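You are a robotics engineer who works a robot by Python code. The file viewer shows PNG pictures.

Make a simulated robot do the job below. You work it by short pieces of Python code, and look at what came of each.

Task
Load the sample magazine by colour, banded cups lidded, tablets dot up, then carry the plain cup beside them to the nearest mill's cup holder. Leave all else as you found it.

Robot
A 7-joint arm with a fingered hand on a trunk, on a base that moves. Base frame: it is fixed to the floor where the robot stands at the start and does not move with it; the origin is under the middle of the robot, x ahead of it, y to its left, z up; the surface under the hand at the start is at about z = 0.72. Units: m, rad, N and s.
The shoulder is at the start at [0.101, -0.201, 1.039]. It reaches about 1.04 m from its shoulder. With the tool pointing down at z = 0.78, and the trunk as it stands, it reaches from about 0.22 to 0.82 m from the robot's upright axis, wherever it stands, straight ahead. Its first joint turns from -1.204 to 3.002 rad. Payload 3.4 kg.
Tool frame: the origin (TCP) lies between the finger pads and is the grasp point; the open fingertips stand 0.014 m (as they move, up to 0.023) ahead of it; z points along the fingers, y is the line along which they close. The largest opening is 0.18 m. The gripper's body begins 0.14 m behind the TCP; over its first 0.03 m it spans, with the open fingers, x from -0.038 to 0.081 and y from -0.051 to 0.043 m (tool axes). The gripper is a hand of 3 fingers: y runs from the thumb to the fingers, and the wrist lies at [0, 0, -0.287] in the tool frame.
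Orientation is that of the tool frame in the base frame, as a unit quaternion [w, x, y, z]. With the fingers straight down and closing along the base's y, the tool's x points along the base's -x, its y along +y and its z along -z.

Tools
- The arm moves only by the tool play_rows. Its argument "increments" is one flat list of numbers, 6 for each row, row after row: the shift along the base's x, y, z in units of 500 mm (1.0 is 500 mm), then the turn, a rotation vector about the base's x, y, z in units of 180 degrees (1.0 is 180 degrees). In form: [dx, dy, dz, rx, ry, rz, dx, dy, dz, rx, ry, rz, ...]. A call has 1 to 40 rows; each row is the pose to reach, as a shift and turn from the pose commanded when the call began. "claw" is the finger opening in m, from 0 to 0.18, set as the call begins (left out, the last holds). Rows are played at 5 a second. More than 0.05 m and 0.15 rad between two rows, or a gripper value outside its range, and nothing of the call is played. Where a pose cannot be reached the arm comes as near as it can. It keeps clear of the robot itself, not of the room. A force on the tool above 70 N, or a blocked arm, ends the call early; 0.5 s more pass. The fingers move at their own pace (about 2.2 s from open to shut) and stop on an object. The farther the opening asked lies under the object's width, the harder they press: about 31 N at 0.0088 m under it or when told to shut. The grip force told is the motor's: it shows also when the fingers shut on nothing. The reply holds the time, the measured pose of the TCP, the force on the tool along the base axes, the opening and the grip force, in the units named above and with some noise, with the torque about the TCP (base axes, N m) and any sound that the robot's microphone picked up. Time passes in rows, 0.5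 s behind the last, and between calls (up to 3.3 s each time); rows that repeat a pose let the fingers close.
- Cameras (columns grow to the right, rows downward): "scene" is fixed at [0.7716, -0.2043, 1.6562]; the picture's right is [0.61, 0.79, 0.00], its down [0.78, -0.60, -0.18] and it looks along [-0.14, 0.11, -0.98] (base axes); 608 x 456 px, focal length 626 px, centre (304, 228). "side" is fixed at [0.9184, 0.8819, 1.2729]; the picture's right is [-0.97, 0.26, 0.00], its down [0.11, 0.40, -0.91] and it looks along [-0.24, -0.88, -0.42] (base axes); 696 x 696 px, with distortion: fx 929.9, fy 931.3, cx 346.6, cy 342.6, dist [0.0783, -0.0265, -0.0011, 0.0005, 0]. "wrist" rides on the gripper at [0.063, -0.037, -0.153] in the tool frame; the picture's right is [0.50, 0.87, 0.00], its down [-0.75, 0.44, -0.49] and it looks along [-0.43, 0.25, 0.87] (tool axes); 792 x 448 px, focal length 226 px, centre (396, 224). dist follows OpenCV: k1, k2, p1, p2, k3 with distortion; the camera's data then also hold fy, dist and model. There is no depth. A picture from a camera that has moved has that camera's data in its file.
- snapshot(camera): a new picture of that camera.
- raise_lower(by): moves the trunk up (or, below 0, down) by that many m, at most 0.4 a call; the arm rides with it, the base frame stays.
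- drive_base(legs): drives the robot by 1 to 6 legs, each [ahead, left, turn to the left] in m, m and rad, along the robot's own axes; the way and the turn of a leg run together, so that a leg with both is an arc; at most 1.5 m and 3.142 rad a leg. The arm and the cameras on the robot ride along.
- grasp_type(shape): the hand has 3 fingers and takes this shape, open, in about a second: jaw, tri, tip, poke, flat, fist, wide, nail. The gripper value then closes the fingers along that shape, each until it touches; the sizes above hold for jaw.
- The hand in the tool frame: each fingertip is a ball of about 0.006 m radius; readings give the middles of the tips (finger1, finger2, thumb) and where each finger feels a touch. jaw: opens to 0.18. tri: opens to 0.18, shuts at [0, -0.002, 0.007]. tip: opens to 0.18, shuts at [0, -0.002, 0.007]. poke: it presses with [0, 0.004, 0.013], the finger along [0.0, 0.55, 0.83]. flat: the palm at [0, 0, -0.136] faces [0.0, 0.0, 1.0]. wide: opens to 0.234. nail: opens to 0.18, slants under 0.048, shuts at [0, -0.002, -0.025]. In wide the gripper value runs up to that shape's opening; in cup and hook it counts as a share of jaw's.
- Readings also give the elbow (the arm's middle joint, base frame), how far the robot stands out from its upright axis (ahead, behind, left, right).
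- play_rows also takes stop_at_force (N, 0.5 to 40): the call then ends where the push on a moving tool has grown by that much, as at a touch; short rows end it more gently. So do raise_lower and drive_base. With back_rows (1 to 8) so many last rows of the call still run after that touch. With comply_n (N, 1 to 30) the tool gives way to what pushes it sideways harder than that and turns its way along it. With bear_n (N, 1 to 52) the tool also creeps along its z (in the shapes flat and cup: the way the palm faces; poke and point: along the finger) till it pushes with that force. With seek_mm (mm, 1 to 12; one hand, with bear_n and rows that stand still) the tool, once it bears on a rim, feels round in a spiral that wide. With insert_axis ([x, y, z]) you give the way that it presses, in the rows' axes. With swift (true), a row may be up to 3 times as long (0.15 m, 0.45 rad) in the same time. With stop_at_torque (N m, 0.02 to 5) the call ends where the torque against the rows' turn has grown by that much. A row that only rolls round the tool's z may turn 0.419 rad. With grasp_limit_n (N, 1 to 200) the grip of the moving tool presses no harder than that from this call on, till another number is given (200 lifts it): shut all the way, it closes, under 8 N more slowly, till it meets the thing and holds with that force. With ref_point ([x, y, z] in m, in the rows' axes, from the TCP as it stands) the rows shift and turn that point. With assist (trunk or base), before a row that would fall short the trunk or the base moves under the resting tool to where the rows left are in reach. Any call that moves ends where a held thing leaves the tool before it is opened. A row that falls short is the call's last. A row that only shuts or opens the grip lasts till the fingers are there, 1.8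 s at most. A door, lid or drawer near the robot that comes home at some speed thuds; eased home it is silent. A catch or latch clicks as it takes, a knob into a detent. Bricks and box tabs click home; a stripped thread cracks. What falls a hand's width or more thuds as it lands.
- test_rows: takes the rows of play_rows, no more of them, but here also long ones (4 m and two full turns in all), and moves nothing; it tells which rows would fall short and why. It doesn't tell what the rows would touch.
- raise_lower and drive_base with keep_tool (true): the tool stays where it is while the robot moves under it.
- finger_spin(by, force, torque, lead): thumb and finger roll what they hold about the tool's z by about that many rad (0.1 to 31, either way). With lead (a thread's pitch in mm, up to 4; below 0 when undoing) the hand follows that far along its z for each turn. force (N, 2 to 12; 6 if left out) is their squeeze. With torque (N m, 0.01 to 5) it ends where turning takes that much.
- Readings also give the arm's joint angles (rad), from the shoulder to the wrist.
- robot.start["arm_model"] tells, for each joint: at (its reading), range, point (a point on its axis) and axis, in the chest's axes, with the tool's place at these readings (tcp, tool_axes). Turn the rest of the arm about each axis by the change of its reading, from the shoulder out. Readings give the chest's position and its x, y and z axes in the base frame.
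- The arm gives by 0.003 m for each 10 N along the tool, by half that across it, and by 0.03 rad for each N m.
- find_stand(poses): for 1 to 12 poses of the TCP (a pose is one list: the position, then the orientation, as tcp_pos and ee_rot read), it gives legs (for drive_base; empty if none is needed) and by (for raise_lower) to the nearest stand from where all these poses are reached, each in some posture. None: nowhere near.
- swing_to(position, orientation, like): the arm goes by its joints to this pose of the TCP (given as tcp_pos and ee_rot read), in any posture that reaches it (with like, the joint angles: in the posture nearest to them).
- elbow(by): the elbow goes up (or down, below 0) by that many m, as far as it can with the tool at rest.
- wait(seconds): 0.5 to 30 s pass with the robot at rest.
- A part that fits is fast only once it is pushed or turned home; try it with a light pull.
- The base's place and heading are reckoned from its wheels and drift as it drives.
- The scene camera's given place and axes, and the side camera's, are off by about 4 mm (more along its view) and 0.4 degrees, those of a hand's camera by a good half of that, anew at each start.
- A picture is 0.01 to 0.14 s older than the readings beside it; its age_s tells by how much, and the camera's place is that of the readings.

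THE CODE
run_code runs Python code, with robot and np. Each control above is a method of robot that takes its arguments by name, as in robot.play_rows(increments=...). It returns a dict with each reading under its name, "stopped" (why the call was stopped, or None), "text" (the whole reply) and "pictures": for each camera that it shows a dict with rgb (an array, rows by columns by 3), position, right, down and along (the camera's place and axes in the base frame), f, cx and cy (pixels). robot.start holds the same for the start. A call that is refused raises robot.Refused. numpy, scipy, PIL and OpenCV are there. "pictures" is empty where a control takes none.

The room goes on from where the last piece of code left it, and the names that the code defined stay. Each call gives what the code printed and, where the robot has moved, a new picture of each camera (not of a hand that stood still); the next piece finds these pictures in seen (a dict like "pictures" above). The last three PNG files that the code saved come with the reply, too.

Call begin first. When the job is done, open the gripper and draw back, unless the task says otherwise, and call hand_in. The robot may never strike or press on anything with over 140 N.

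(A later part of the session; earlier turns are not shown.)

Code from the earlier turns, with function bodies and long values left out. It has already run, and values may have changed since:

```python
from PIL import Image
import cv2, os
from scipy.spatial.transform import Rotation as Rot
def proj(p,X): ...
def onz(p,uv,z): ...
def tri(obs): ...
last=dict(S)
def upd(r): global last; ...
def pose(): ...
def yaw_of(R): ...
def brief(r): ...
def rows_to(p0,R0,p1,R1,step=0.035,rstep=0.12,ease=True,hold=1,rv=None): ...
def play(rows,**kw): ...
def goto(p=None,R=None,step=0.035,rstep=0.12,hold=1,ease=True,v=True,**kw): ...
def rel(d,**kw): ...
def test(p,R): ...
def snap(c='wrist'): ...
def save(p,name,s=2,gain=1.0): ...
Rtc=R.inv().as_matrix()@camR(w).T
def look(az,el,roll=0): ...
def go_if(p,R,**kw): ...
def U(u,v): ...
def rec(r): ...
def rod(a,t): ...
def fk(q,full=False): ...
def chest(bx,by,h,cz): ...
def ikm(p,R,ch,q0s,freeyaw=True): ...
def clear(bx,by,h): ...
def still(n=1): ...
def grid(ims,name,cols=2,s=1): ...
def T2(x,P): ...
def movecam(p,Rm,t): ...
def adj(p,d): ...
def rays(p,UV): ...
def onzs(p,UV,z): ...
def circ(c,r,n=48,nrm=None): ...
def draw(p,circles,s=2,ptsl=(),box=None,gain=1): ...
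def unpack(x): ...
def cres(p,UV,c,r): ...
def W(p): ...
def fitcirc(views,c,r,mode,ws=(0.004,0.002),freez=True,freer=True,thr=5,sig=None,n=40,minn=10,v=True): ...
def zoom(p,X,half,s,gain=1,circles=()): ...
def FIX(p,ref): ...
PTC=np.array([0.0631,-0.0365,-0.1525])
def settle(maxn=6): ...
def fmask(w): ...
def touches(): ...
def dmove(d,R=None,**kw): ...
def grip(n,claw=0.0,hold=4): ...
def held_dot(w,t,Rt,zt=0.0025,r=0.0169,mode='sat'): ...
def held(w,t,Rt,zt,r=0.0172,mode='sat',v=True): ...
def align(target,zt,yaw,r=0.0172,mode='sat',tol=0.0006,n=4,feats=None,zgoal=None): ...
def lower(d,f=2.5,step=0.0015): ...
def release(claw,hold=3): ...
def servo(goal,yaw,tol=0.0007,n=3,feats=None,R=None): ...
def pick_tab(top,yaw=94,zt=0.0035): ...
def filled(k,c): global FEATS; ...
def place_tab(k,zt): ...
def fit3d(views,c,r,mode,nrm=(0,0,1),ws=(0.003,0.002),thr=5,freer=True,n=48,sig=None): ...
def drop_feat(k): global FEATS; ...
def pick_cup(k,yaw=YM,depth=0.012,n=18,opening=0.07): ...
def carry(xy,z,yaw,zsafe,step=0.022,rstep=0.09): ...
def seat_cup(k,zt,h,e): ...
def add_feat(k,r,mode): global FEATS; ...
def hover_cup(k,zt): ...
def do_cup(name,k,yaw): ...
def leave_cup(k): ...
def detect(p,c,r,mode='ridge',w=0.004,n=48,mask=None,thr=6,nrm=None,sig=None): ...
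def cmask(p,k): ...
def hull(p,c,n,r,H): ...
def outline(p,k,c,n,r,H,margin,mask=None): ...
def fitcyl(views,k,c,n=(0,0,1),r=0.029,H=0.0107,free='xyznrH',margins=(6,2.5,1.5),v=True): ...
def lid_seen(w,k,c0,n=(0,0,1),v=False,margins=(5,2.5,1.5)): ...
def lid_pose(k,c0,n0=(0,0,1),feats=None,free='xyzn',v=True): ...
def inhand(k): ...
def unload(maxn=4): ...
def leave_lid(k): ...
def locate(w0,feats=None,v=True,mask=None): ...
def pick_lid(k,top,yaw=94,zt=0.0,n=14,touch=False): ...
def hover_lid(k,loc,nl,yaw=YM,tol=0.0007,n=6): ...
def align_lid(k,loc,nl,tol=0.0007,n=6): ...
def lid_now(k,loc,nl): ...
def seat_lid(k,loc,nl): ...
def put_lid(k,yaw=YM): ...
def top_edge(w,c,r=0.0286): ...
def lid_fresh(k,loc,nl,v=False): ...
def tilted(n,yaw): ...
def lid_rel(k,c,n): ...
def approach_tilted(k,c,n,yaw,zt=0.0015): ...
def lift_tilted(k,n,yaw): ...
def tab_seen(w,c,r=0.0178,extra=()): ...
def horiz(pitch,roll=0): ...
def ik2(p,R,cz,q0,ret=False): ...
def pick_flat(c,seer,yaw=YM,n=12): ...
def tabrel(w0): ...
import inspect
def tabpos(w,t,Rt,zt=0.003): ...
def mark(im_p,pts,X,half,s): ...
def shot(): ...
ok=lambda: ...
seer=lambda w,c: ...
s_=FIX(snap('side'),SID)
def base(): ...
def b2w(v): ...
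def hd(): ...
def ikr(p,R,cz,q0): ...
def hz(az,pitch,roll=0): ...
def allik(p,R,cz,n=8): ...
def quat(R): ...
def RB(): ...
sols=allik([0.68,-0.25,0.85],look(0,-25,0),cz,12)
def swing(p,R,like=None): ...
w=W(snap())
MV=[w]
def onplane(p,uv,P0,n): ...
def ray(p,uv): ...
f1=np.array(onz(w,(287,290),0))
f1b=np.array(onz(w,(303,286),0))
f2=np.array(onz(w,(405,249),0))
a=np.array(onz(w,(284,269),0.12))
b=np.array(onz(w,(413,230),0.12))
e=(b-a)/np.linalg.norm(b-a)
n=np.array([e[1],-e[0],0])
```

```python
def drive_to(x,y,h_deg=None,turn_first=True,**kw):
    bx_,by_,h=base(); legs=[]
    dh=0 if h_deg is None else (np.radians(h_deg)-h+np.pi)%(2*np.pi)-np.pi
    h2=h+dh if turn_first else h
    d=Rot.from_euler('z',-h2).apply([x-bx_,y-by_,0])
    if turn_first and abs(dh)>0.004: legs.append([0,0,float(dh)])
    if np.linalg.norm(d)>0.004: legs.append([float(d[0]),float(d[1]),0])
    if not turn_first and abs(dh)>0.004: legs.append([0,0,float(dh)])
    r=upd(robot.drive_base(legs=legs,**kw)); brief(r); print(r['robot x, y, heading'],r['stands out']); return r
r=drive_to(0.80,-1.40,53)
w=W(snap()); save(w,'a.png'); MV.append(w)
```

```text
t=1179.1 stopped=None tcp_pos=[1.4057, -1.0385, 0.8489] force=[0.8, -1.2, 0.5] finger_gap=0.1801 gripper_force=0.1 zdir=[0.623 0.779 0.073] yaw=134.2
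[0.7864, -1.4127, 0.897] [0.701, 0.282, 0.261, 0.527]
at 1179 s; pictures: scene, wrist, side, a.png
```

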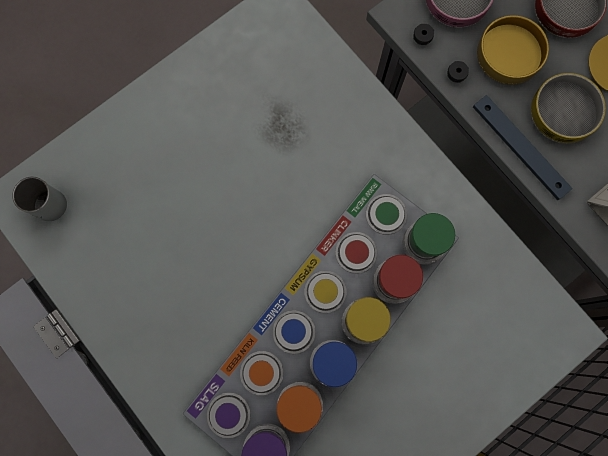

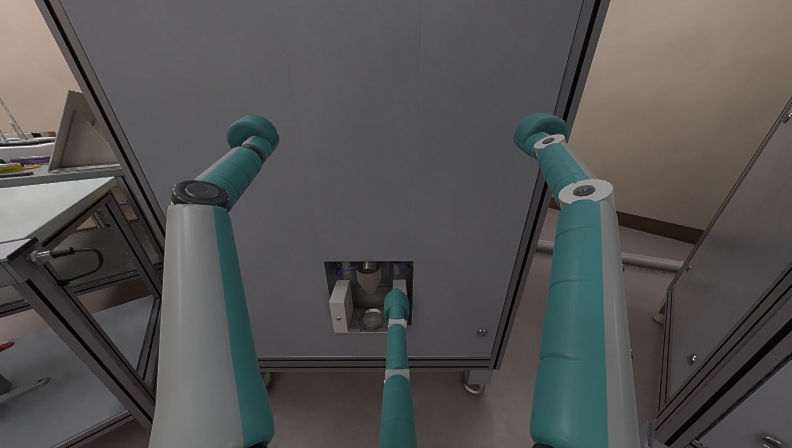

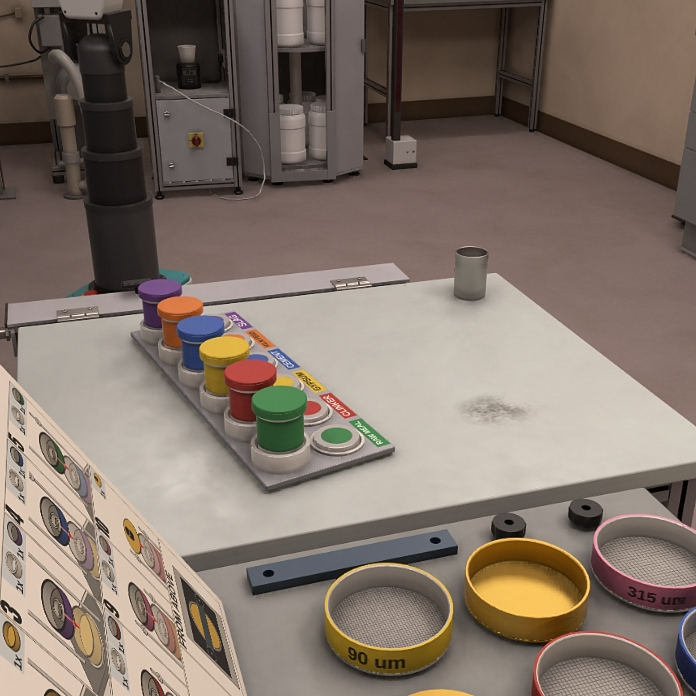

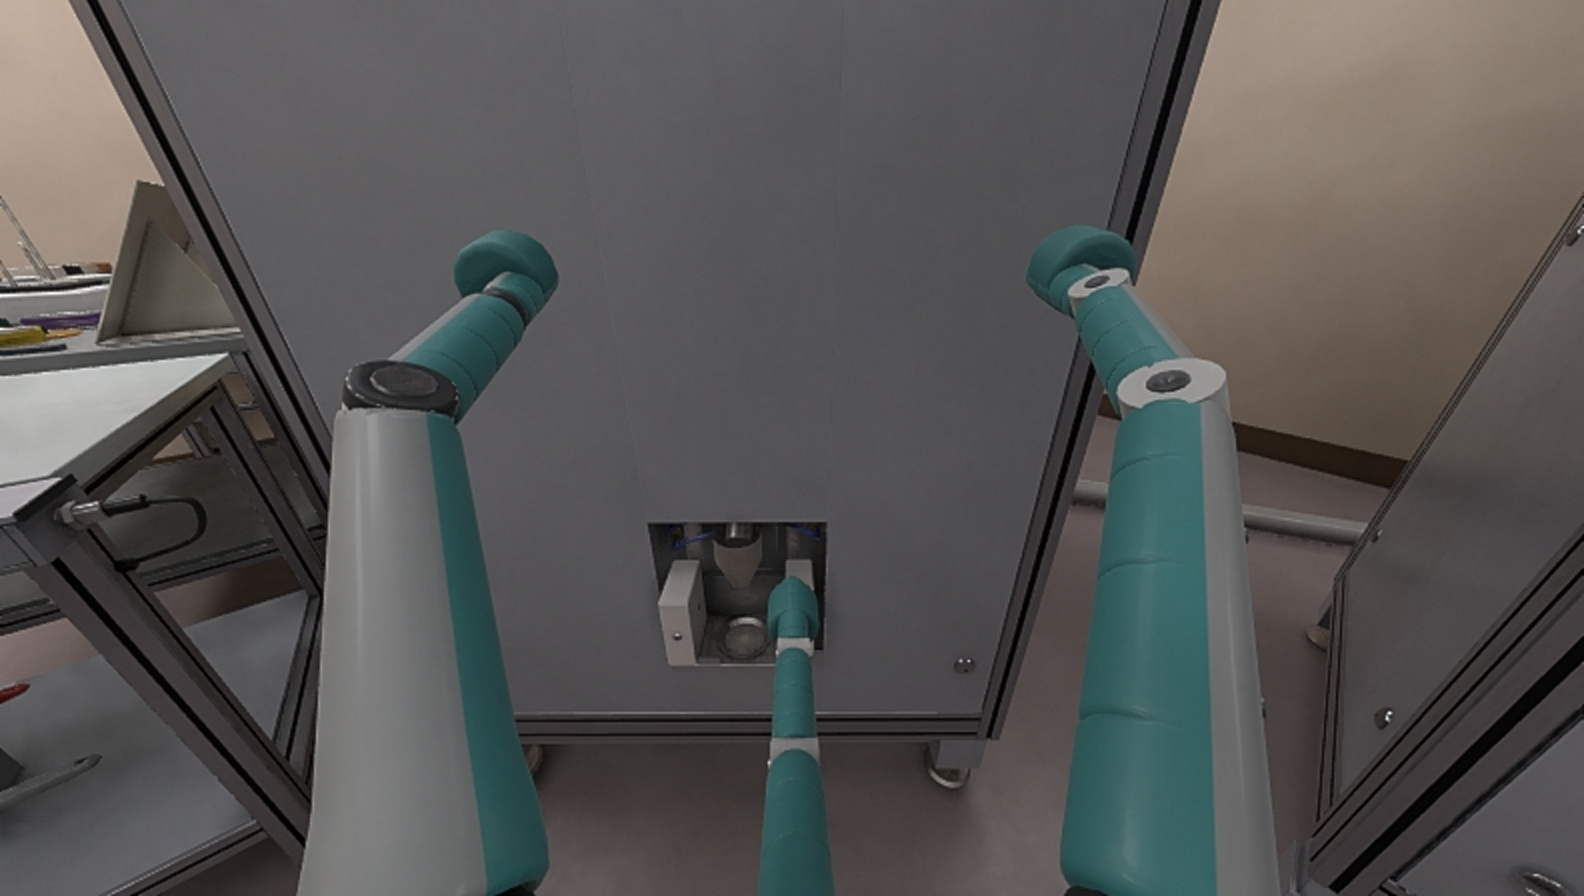

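```python
r=upd(robot.raise_lower(by=-0.27)); brief(r); print(r['stands out'],r['chest position'],r['joint angles']); settle()
w=W(snap()); MV.append(w); save(w,'a.png')
X,e_=tri([(MV[1],(324.3,261)),(MV[0],(340,182))]); print(X,e_)
```

```text
t=1183.2 stopped=None tcp_pos=[1.4053, -1.0368, 0.5798] force=[0.0, 0.2, 0.4] finger_gap=0.1801 gripper_force=0.0 zdir=[0.623 0.779 0.071] yaw=134.4
[0.7, 0.282, 0.261, 0.535] [0.8543, -1.3333, 1.0093] [0.291, 0.742, -0.691, 1.583, -1.686, -0.782, -1.801]
[ 1.4659 -0.6592  0.5817] [array([-1.7, -2.8]), array([1.1, 1.2])]
at 1185 s; pictures: scene, wrist, side, a.png
```

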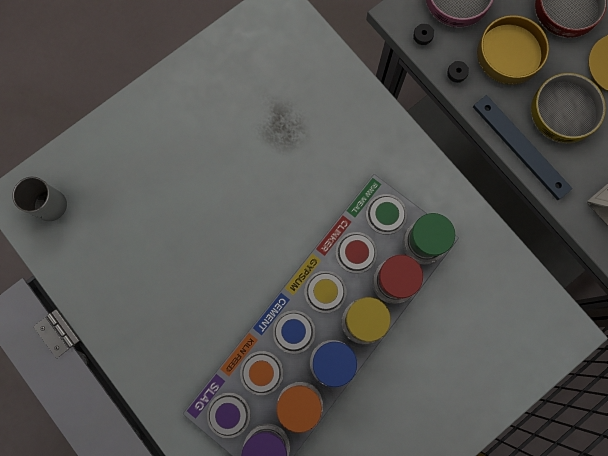

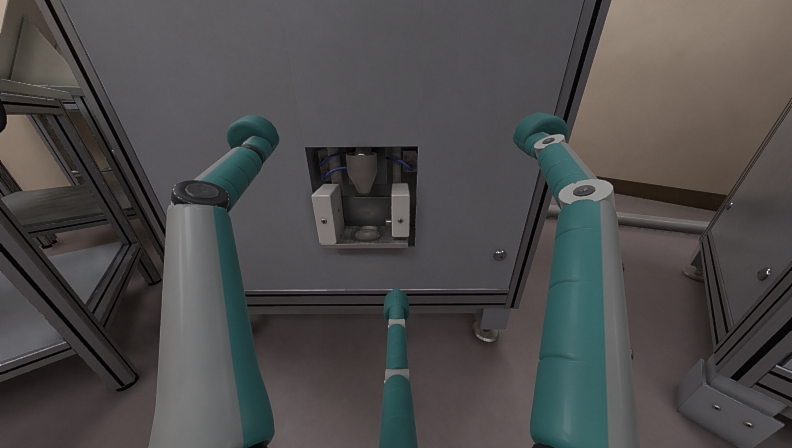

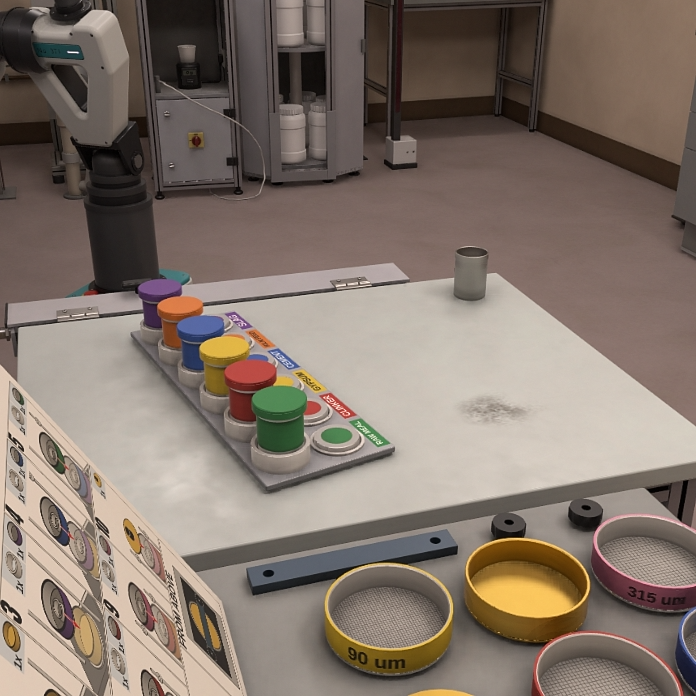

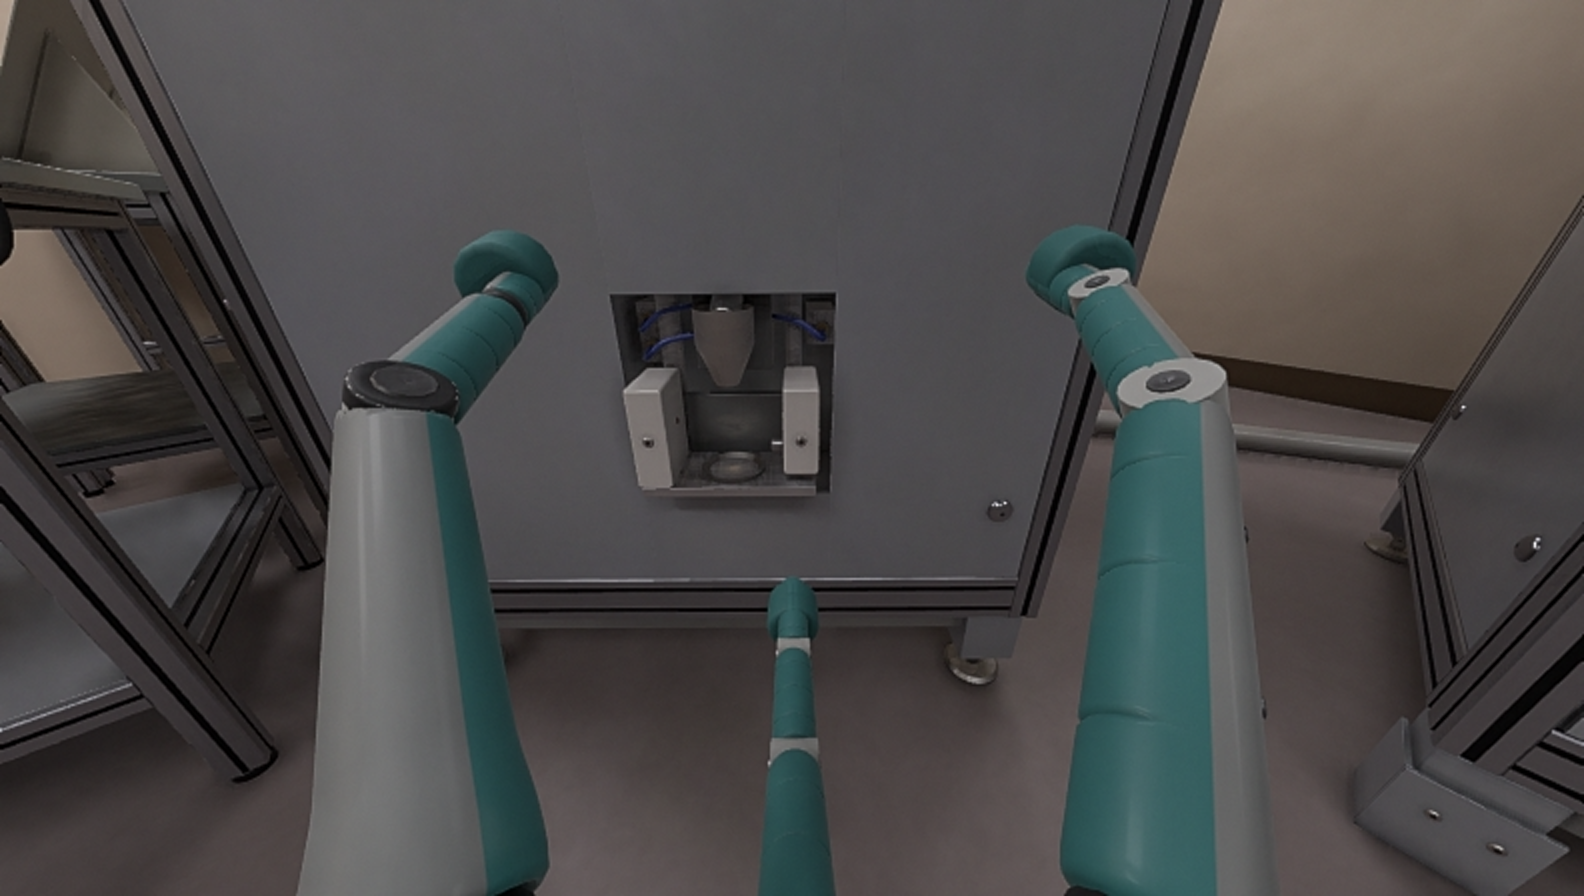

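```python
def gridcrop(p,box,s,step=10,gain=1.4):
    x0,y0,x1,y1=box; im=np.clip(p['rgb'][y0:y1,x0:x1].astype(float)*gain,0,255).astype(np.uint8)
    im=cv2.resize(im,None,fx=s,fy=s,interpolation=cv2.INTER_CUBIC).copy()
    for u in range((x0//step+1)*step,x1,step):
        X=int((u-x0+0.5)*s); cv2.line(im,(X,0),(X,10),(255,255,0),1); cv2.putText(im,str(u),(X-12,24),cv2.FONT_HERSHEY_SIMPLEX,0.4,(255,255,0),1)
    for v in range((y0//step+1)*step,y1,step):
        Y=int((v-y0+0.5)*s); cv2.line(im,(0,Y),(10,Y),(255,255,0),1); cv2.putText(im,str(v),(12,Y+4),cv2.FONT_HERSHEY_SIMPLEX,0.4,(255,255,0),1)
    return im
obs={'TL':[(324,260.8),(305.2,146.7)],'TR':[(413.3,260.8),(418,146.2)],'bolt':[(481.7,332),(499.8,254.8)],'Lscrew':[(338.5,318),(323.7,221)],'seat':[(372.5,318.5),(367.5,233)]}
for k,(a_,b_) in obs.items(): print(k,tri([(MV[1],a_),(MV[2],b_)]))
print(proj(MV[2],MV[2]['position']+MV[2]['along']))
```

```text
TL (array([ 1.4609, -0.6814,  0.5876]), [array([-0.1,  0. ]), array([ 0.1, -0. ])])
TR (array([ 1.6347, -0.821 ,  0.5864]), [array([ 0.1, -0. ]), array([-0.2, -0. ])])
bolt (array([ 1.803 , -0.9508,  0.3264]), [array([0.1, 0.1]), array([-0.2, -0.1])])
Lscrew (array([ 1.4528, -0.7427,  0.4496]), [array([-0.3,  0.1]), array([ 0.4, -0.1])])
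seat (array([ 1.5437, -0.7573,  0.3971]), [array([-0.1, -0. ]), array([ 0.1, -0. ])])
[[396.0035 223.9838]]
at 1185 s; pictures: none, as the robot has not moved
```

```python
S0=np.array([1.5437,-0.7573,0.397]); AZ=51.5
def setaz(az):
    global A_,L_,AZ
    AZ=az; A_=np.array([np.cos(np.radians(az)),np.sin(np.radians(az)),0]); L_=np.array([-A_[1],A_[0],0])
setaz(51.5)
Z_=np.array([0,0,1.0])
def m2w(a,l,z): return S0+A_*a+L_*l+Z_*z
def w2m(X): d=np.array(X)-S0; return np.round(np.stack([d@A_,d@L_,d[...,2]],-1),4)
CV=[]
for (a_,l_,z_,daz,el) in [(-0.15,0.0,0.12,0,-42),(-0.135,0.05,0.04,-15,-30),(-0.135,-0.05,0.04,15,-30),(-0.125,0.0,0.0,0,-25)]:
    Rv=look(AZ+daz,el,0); g=m2w(a_,l_,z_)
    tips=[w2m(g+Rv.apply(x))[0] for x in last['fingertips']]; assert max(tips)<-0.095,tips
    r=go_if(g,Rv,step=0.02,stop_at_force=None) if False else go_if(g,Rv,step=0.02)
    if r is None or r['stopped']: break
    settle(); CV.append(W(snap())); print(last['joint angles'],w2m(CV[-1]['position']))
grid([np.clip(c['rgb'][60:360,246:546]*1.5,0,255).astype(np.uint8) for c in CV],'a.png',s=2.5)
```

```text
t=1187.3 stopped=None tcp_pos=[1.4504, -0.8737, 0.5174] force=[0.3, -0.5, 0.7] finger_gap=0.1801 gripper_force=0.1 zdir=[ 0.603  0.767 -0.219] yaw=162.5
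[0.611, 0.417, -0.691, 1.25, -1.227, -0.461, -2.32] [-0.2824  0.0001  0.225 ]
t=1189.7 stopped=None tcp_pos=[1.4216, -0.8323, 0.437] force=[0.1, -0.2, 0.0] finger_gap=0.1801 gripper_force=0.0 zdir=[ 0.801  0.598 -0.003] yaw=127.0
[0.878, 0.002, -0.867, 0.312, -1.777, -0.956, -1.553] [-0.2824  0.0902  0.1127]
t=1194.3 stopped=None tcp_pos=[1.4986, -0.8945, 0.438] force=[0.1, -0.3, -0.3] finger_gap=0.1801 gripper_force=0.0 zdir=[ 0.401  0.916 -0.008] yaw=157.1
[0.991, 0.445, -1.293, 0.457, -2.176, -0.829, -0.81] [-0.2816 -0.0889  0.114 ]
NOT REACHED would fall short: row 2 (row 2: the arm is stretched; short by 0.034 m and 0.14 rad; the last pose is in reach with the trunk moved by -0.1 m; with assist the robot looks for a place from which the rows are in reach)
fingertips at the last pose, as now bent (base frame): [[1.535, -0.905, 0.446], [1.476, -0.845, 0.302], [1.404, -0.802, 0.446]]
at 1195 s; pictures: scene, wrist, side, a.png
```

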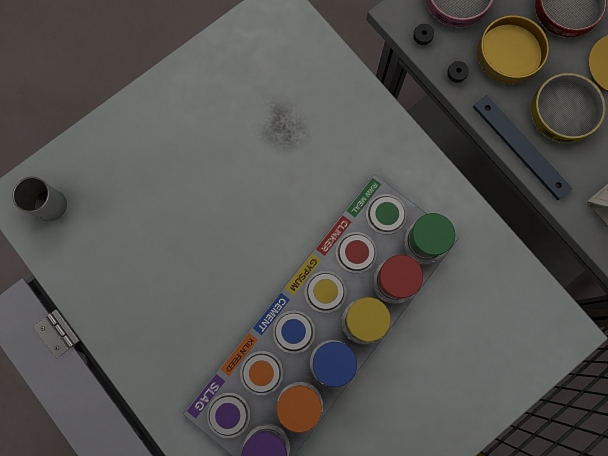

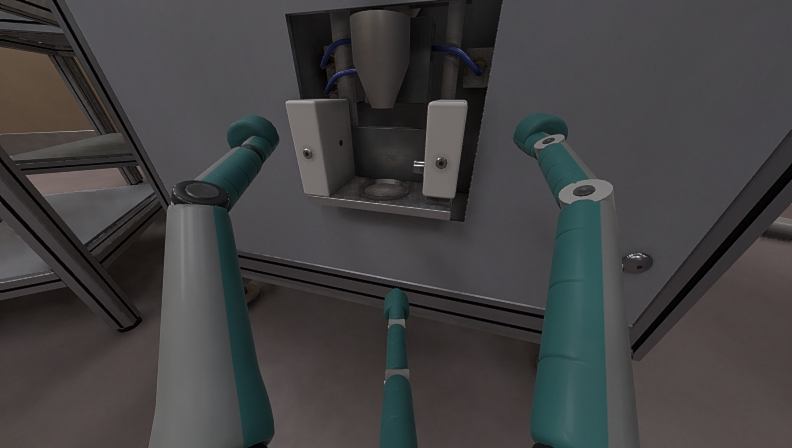

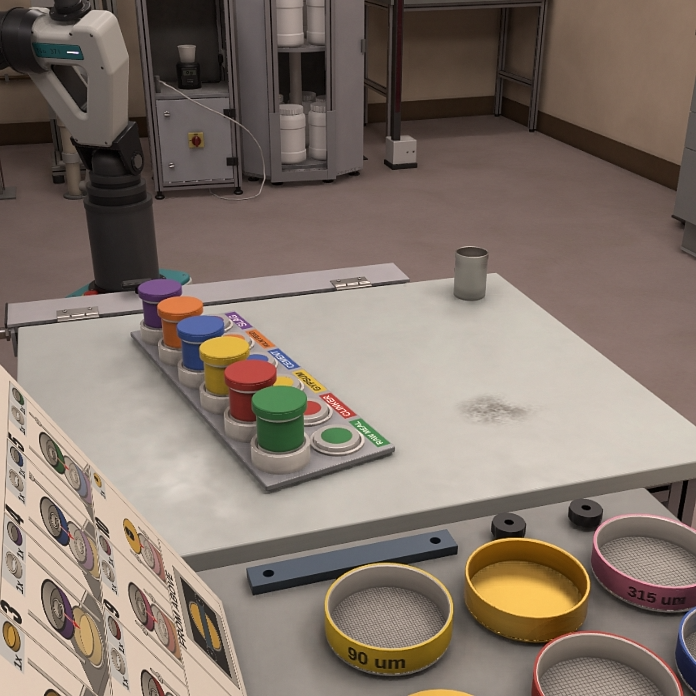

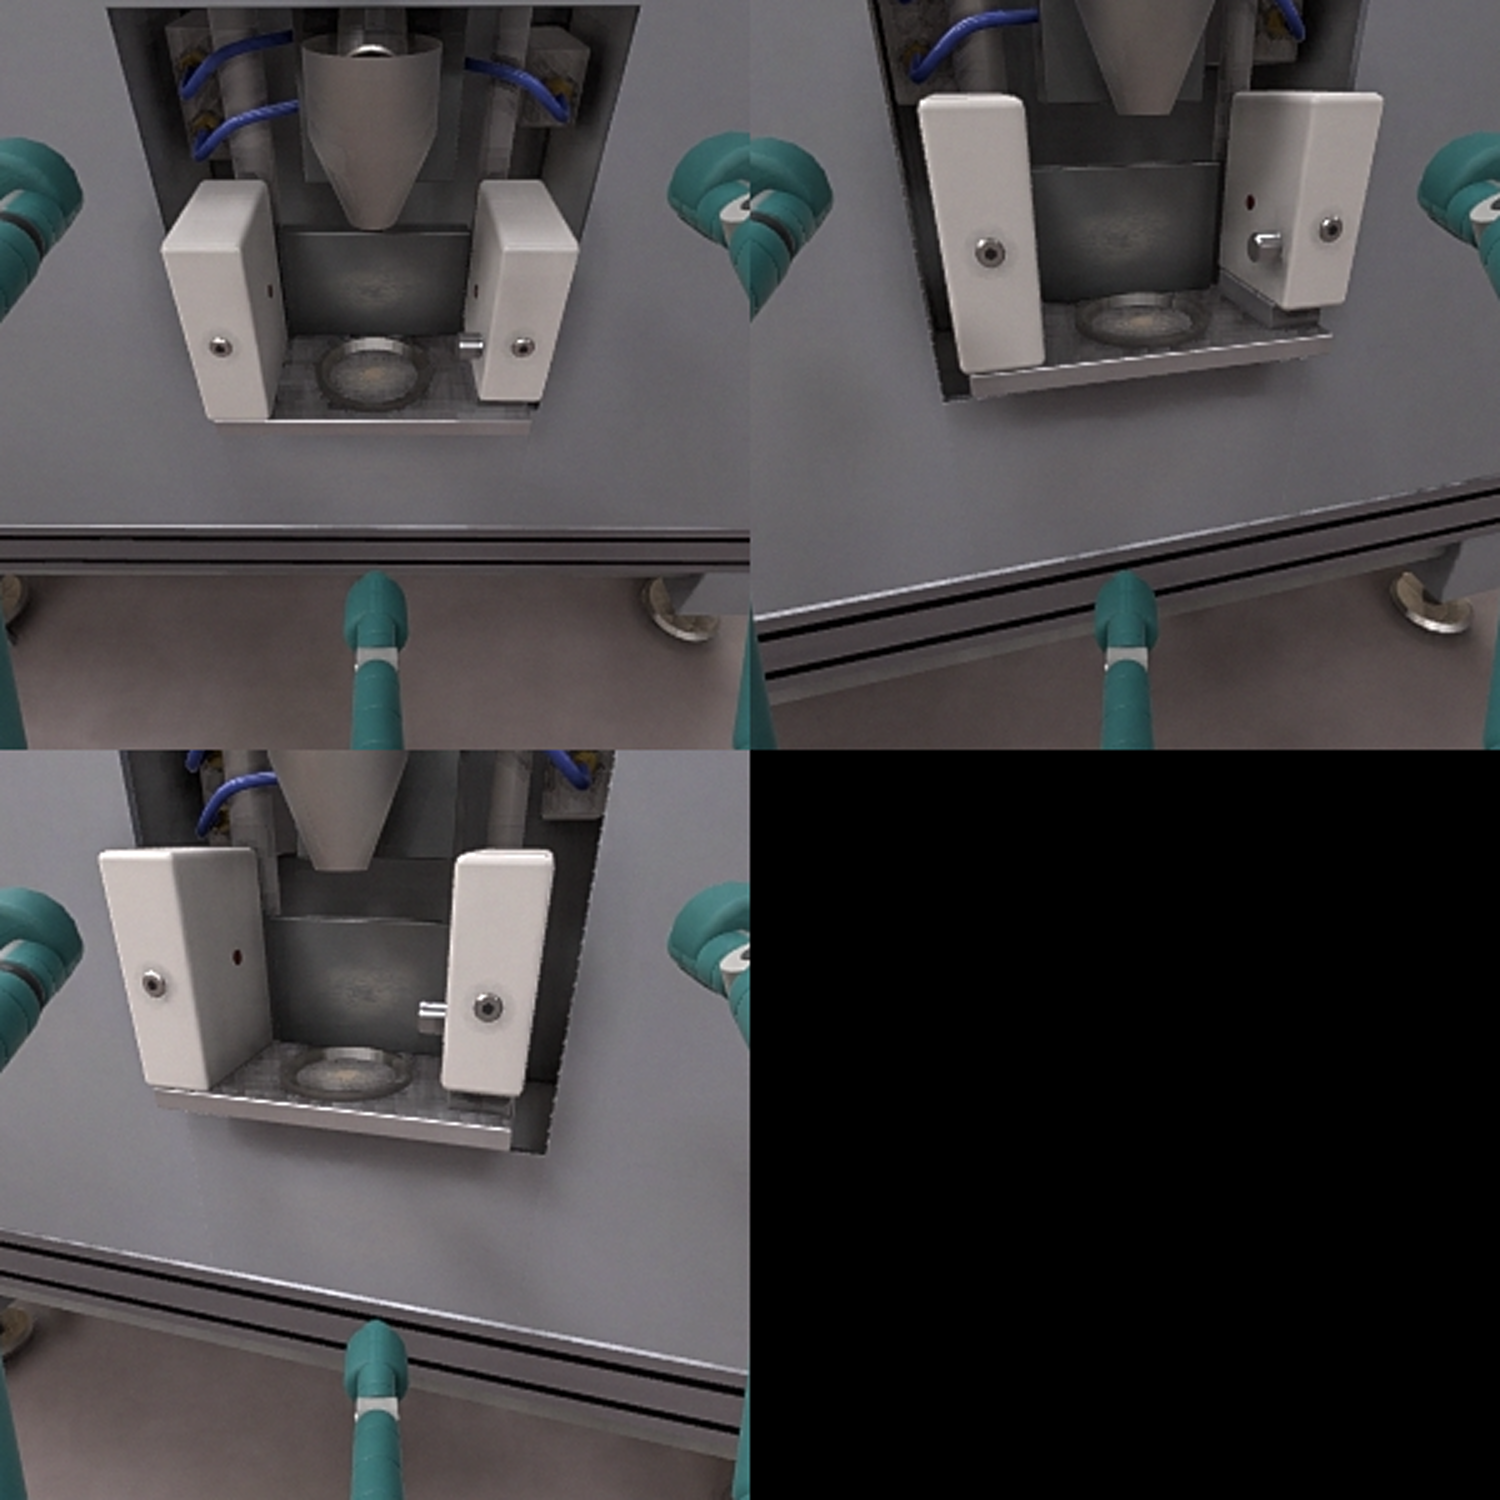

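```python
Image.fromarray(gridcrop(CV[0],(300,100,490,245),8,gain=1.7)).save('a.png')
Image.fromarray(gridcrop(CV[1],(305,85,505,230),8,gain=1.7)).save('b.png')
Image.fromarray(gridcrop(CV[2],(280,85,480,230),8,gain=1.7)).save('c.png')
```

```text
at 1195 s; pictures: a.png, b.png, c.png
```

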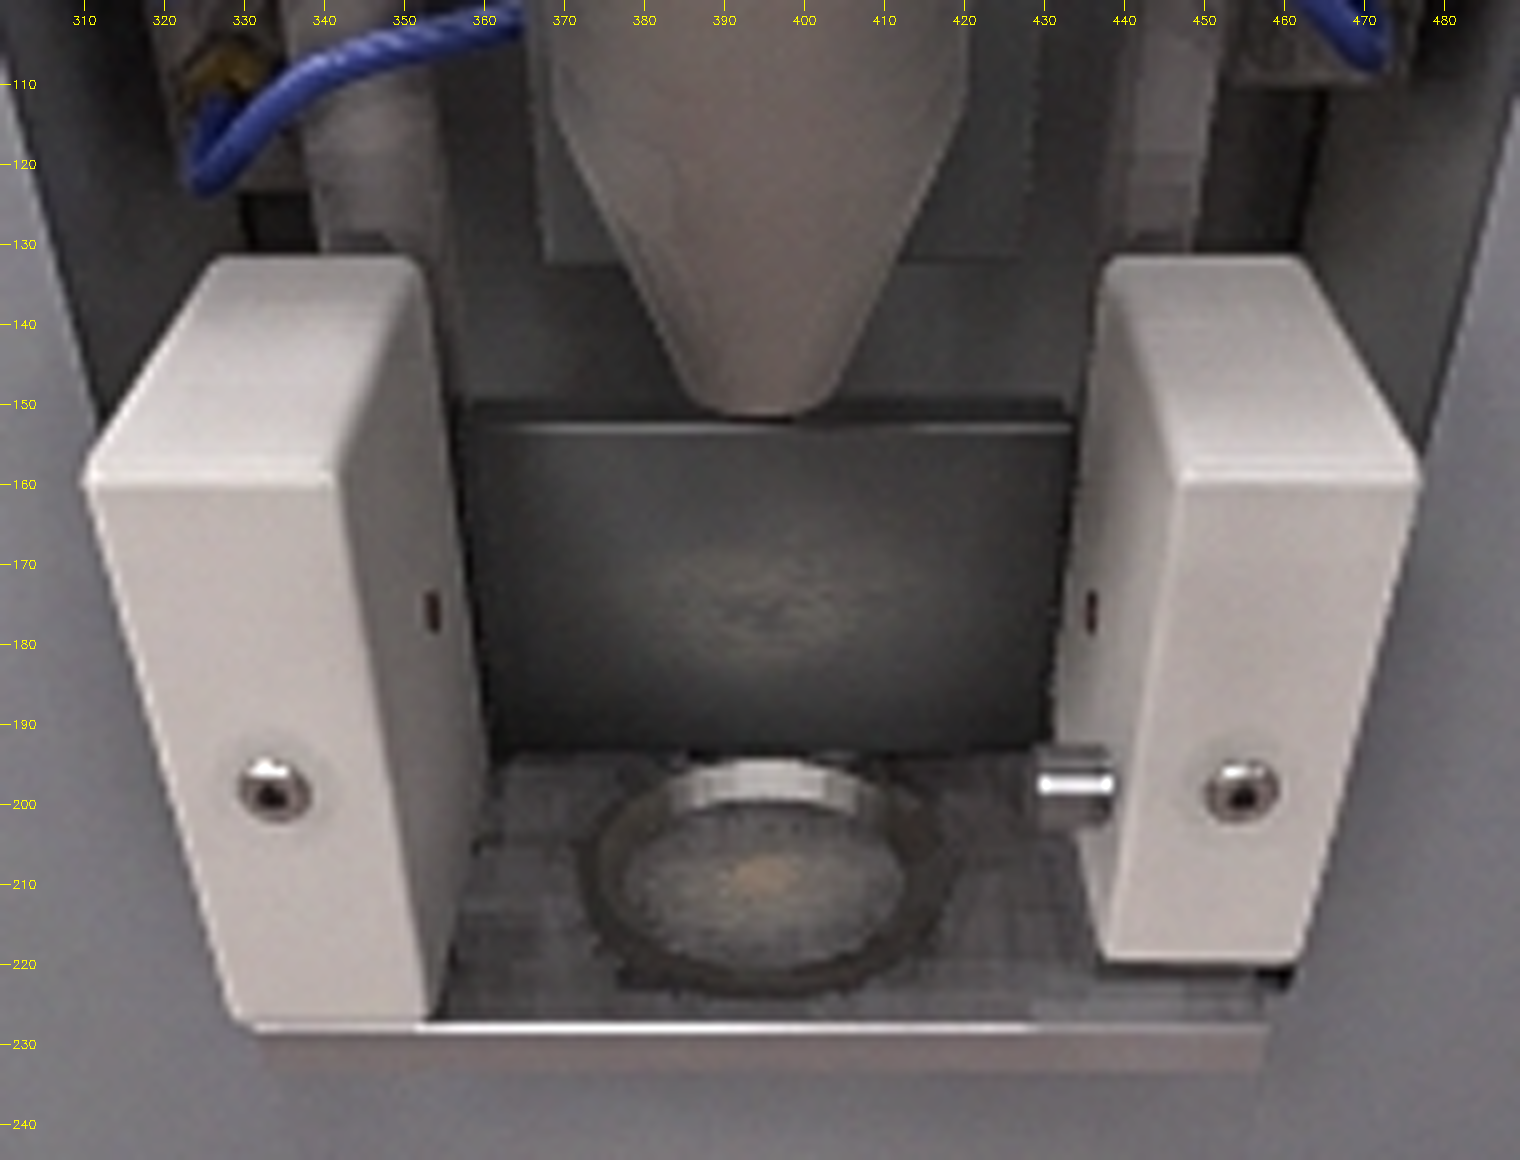

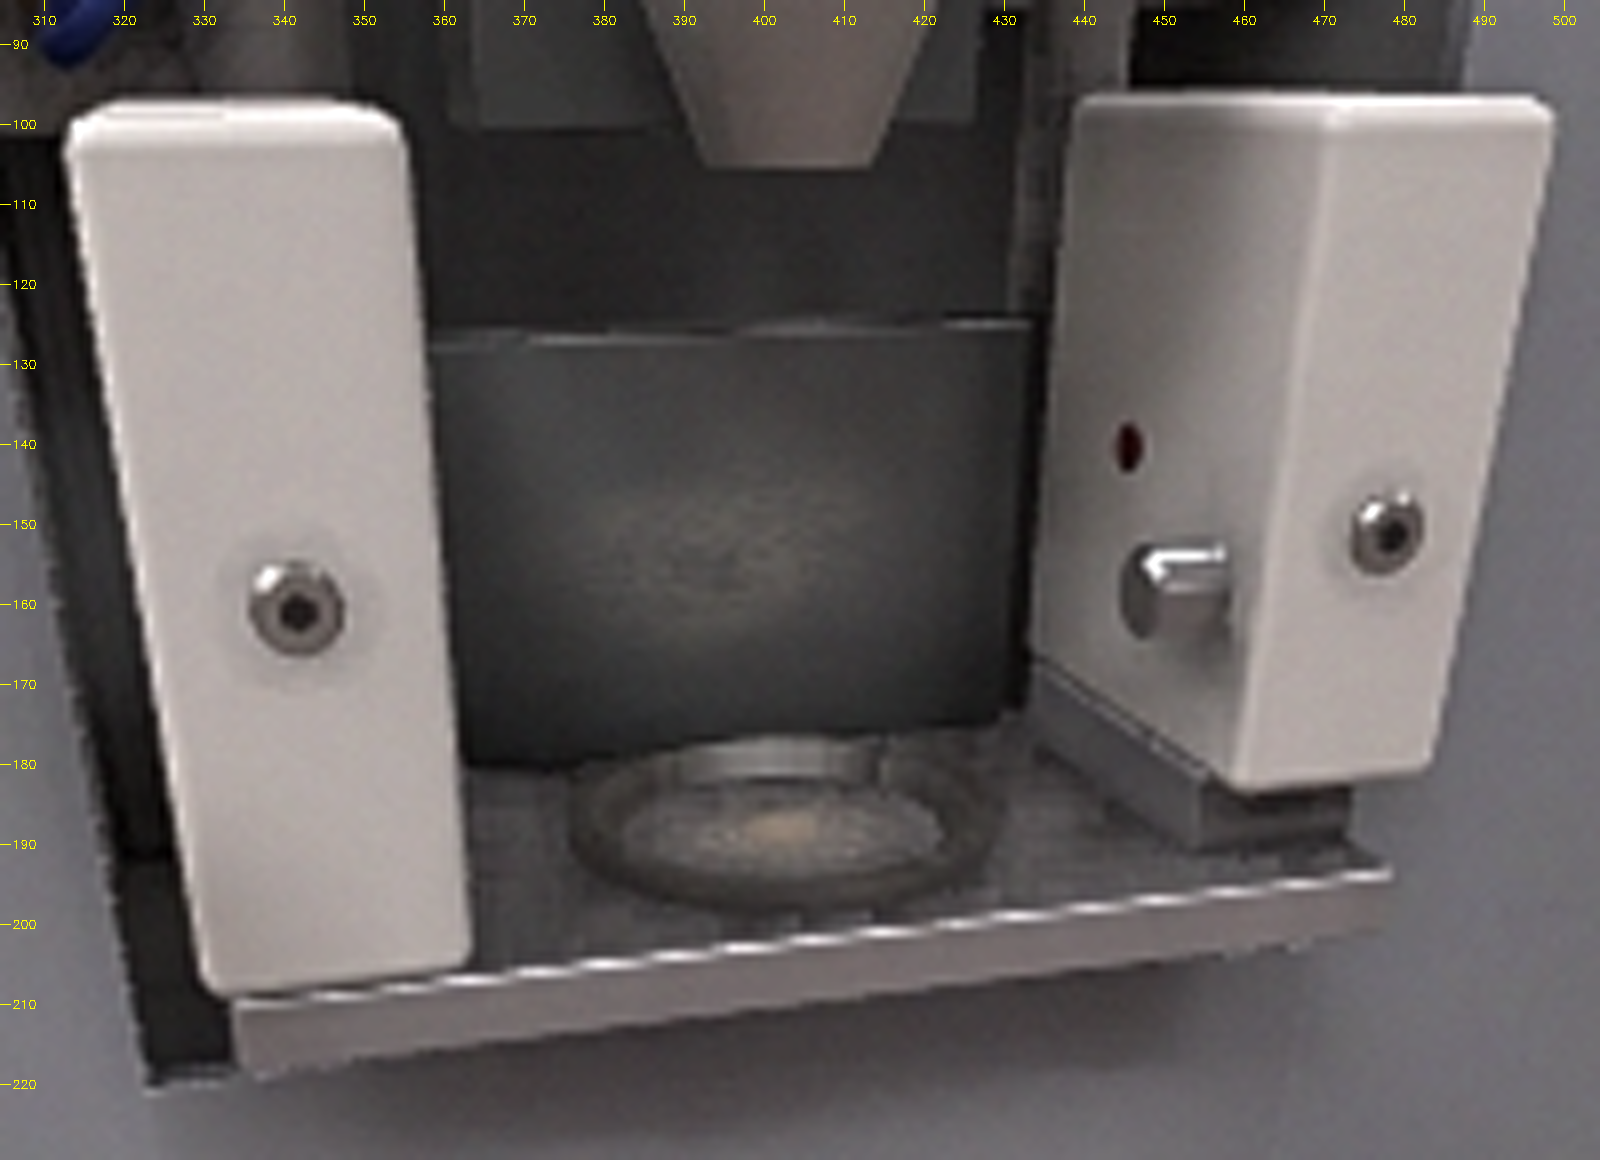

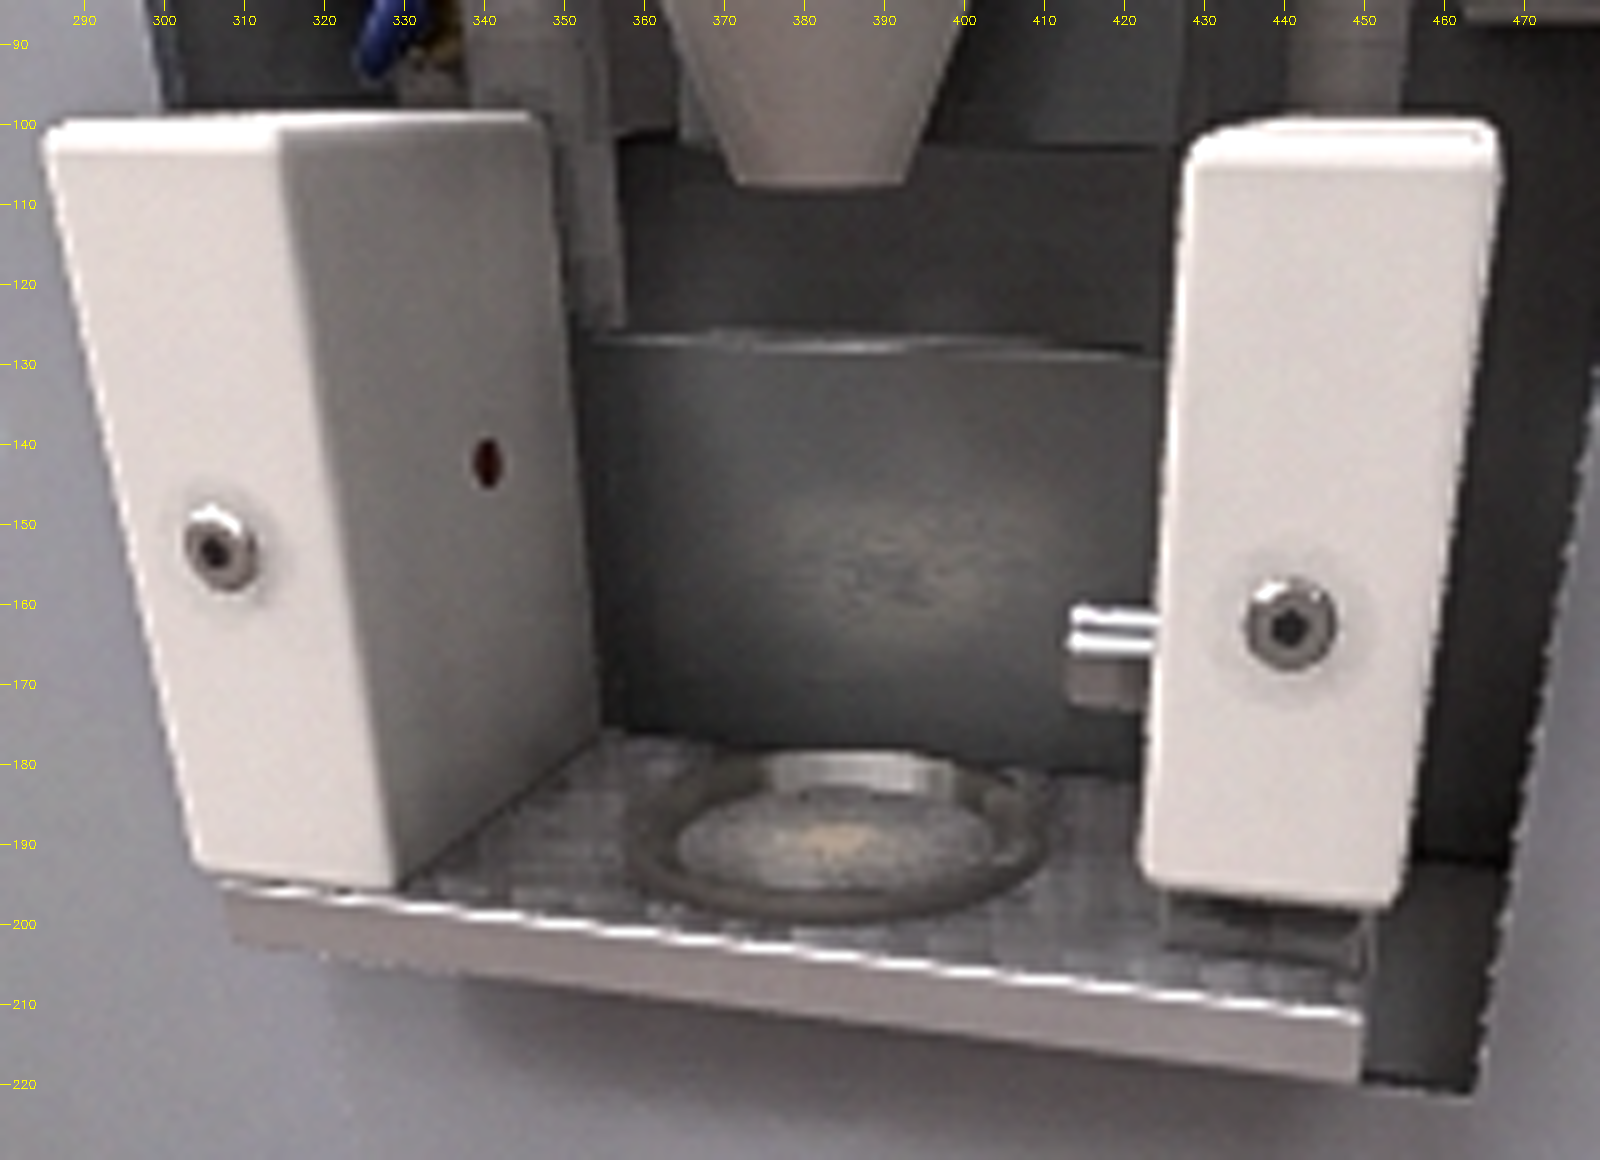

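```python
BOX=[(300,100),(305,85),(280,85)]
def px(i,X,Y,s=8): return (BOX[i][0]+X/s-0.5,BOX[i][1]+Y/s-0.5)
O_={'Lscrew':[(0,270,794),(1,296,611),(2,214,552)],
 'Rscrew':[(0,1243,795),(1,1390,535),(2,1288,627)],
 'Leye':[(0,432,611),(2,487,462)],
 'Reye':[(0,1090,611),(1,1128,447)],
 'pinend':[(0,1035,787),(1,1143,594),(2,1072,657)],
 'spout':[(0,762,392),(1,790,163),(2,820,183)],
 'shelfFR':[(0,1270,1026),(1,1392,873),(2,1362,1018)],
 'shelfFL':[(0,252,1027),(1,235,1003),(2,218,882)],
 'LtopIn':[(0,335,476),(1,402,130),(2,280,137)],
 'LtopOut':[(0,85,476),(1,68,137),(2,47,138)],
 'RtopIn':[(0,1180,476),(1,1330,113),(2,1186,155)],
 'RtopOut':[(0,1420,474),(1,1553,110),(2,1500,152)],
 'stain':[(0,762,876),(1,785,828),(2,830,840)],
}
MF={}
for k,o in O_.items():
    X,e_=tri([(CV[i],px(i,x,y)) for i,x,y in o]); MF[k]=X; print(k,w2m(X),np.round(np.abs(e_).max(),1))
zs=MF['shelfFR'][2]
print('back wall foot',w2m(onz(CV[0],px(0,560,755),zs)),w2m(onz(CV[1],px(1,980,722),zs)),w2m(onz(CV[2],px(2,680,738),zs)))
print('wall top',w2m(onplane(CV[0],px(0,600,428),m2w(0.036,0,0),A_)))
```

```text
Lscrew [-0.0431  0.0827  0.0525] 0.3
Rscrew [-0.0446 -0.075   0.0529] 0.6
Leye [0.0063 0.0626 0.0575] 0.1
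Reye [ 0.0045 -0.0563  0.0583] 0.1
pinend [-0.0284 -0.0443  0.0426] 0.7
spout [0.004  0.0026 0.1001] 0.6
shelfFR [-0.0384 -0.091  -0.0044] 0.5
shelfFL [-0.0381  0.0978 -0.0038] 0.2
LtopIn [-0.0394  0.0637  0.1064] 0.2
LtopOut [-0.0377  0.1009  0.1059] 0.6
RtopIn [-0.0412 -0.0574  0.1067] 1.2
RtopOut [-0.0399 -0.0925  0.1068] 0.9
stain [ 0.0035  0.003  -0.0021] 0.5
back wall foot [ 0.051   0.0483 -0.0044] [ 0.0557 -0.0554 -0.0044] [ 0.054   0.0515 -0.0044]
wall top [0.036  0.0328 0.0787]
at 1195 s; pictures: none, as the robot has not moved
```

```python
SEAT=m2w(0.004,0.003,-0.004); 
dv=MF['Lscrew']-MF['Rscrew']; dv2=MF['shelfFL']-MF['shelfFR']; print(np.degrees(np.arctan2(-dv[0],dv[1])),np.degrees(np.arctan2(-dv2[0],dv2[1])))
S0=SEAT.copy()
Image.fromarray(gridcrop(CV[2],(270,0,510,120),6,gain=2.0)).save('a.png')
Image.fromarray(gridcrop(CV[0],(280,50,510,160),6,gain=2.0)).save('b.png')
# finger joints from the wrist picture with gap 0.0475
print(Rtc,PTC)
def tray(uv):
    d=np.array([(uv[0]-396)/226,(uv[1]-224)/226,1.0]); return Rtc@d
for name,az,side,uv in [('thumb kn',-90,1,(243.3,196.3)),('thumb di',-90,0,(333.7,192.3)),('f1 kn',30,1,(538.8,198.8)),('f1 di',30,1,(471.3,174))]:
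    u=np.array([np.cos(np.radians(az)),np.sin(np.radians(az)),0]); n_=np.array([-u[1],u[0],0]); n_=n_*np.sign(n_@PTC)
    d=tray(uv); off=0.0075*side+0.005*(1-side); X=PTC+d*(off-PTC@n_)/(d@n_); print(name,round(X@u,4),round(X[2],4))
```

```text
50.94296014965437 51.43133543916442
[[ 0.5008 -0.7543 -0.4245]
 [ 0.8655  0.436   0.2464]
 [-0.0008 -0.4908  0.8713]] [ 0.0631 -0.0365 -0.1525]
thumb kn 0.069 -0.0752
thumb di 0.0433 -0.0329
f1 kn 0.0662 -0.0741
f1 di 0.0548 -0.0242
at 1195 s; pictures: a.png, b.png
```

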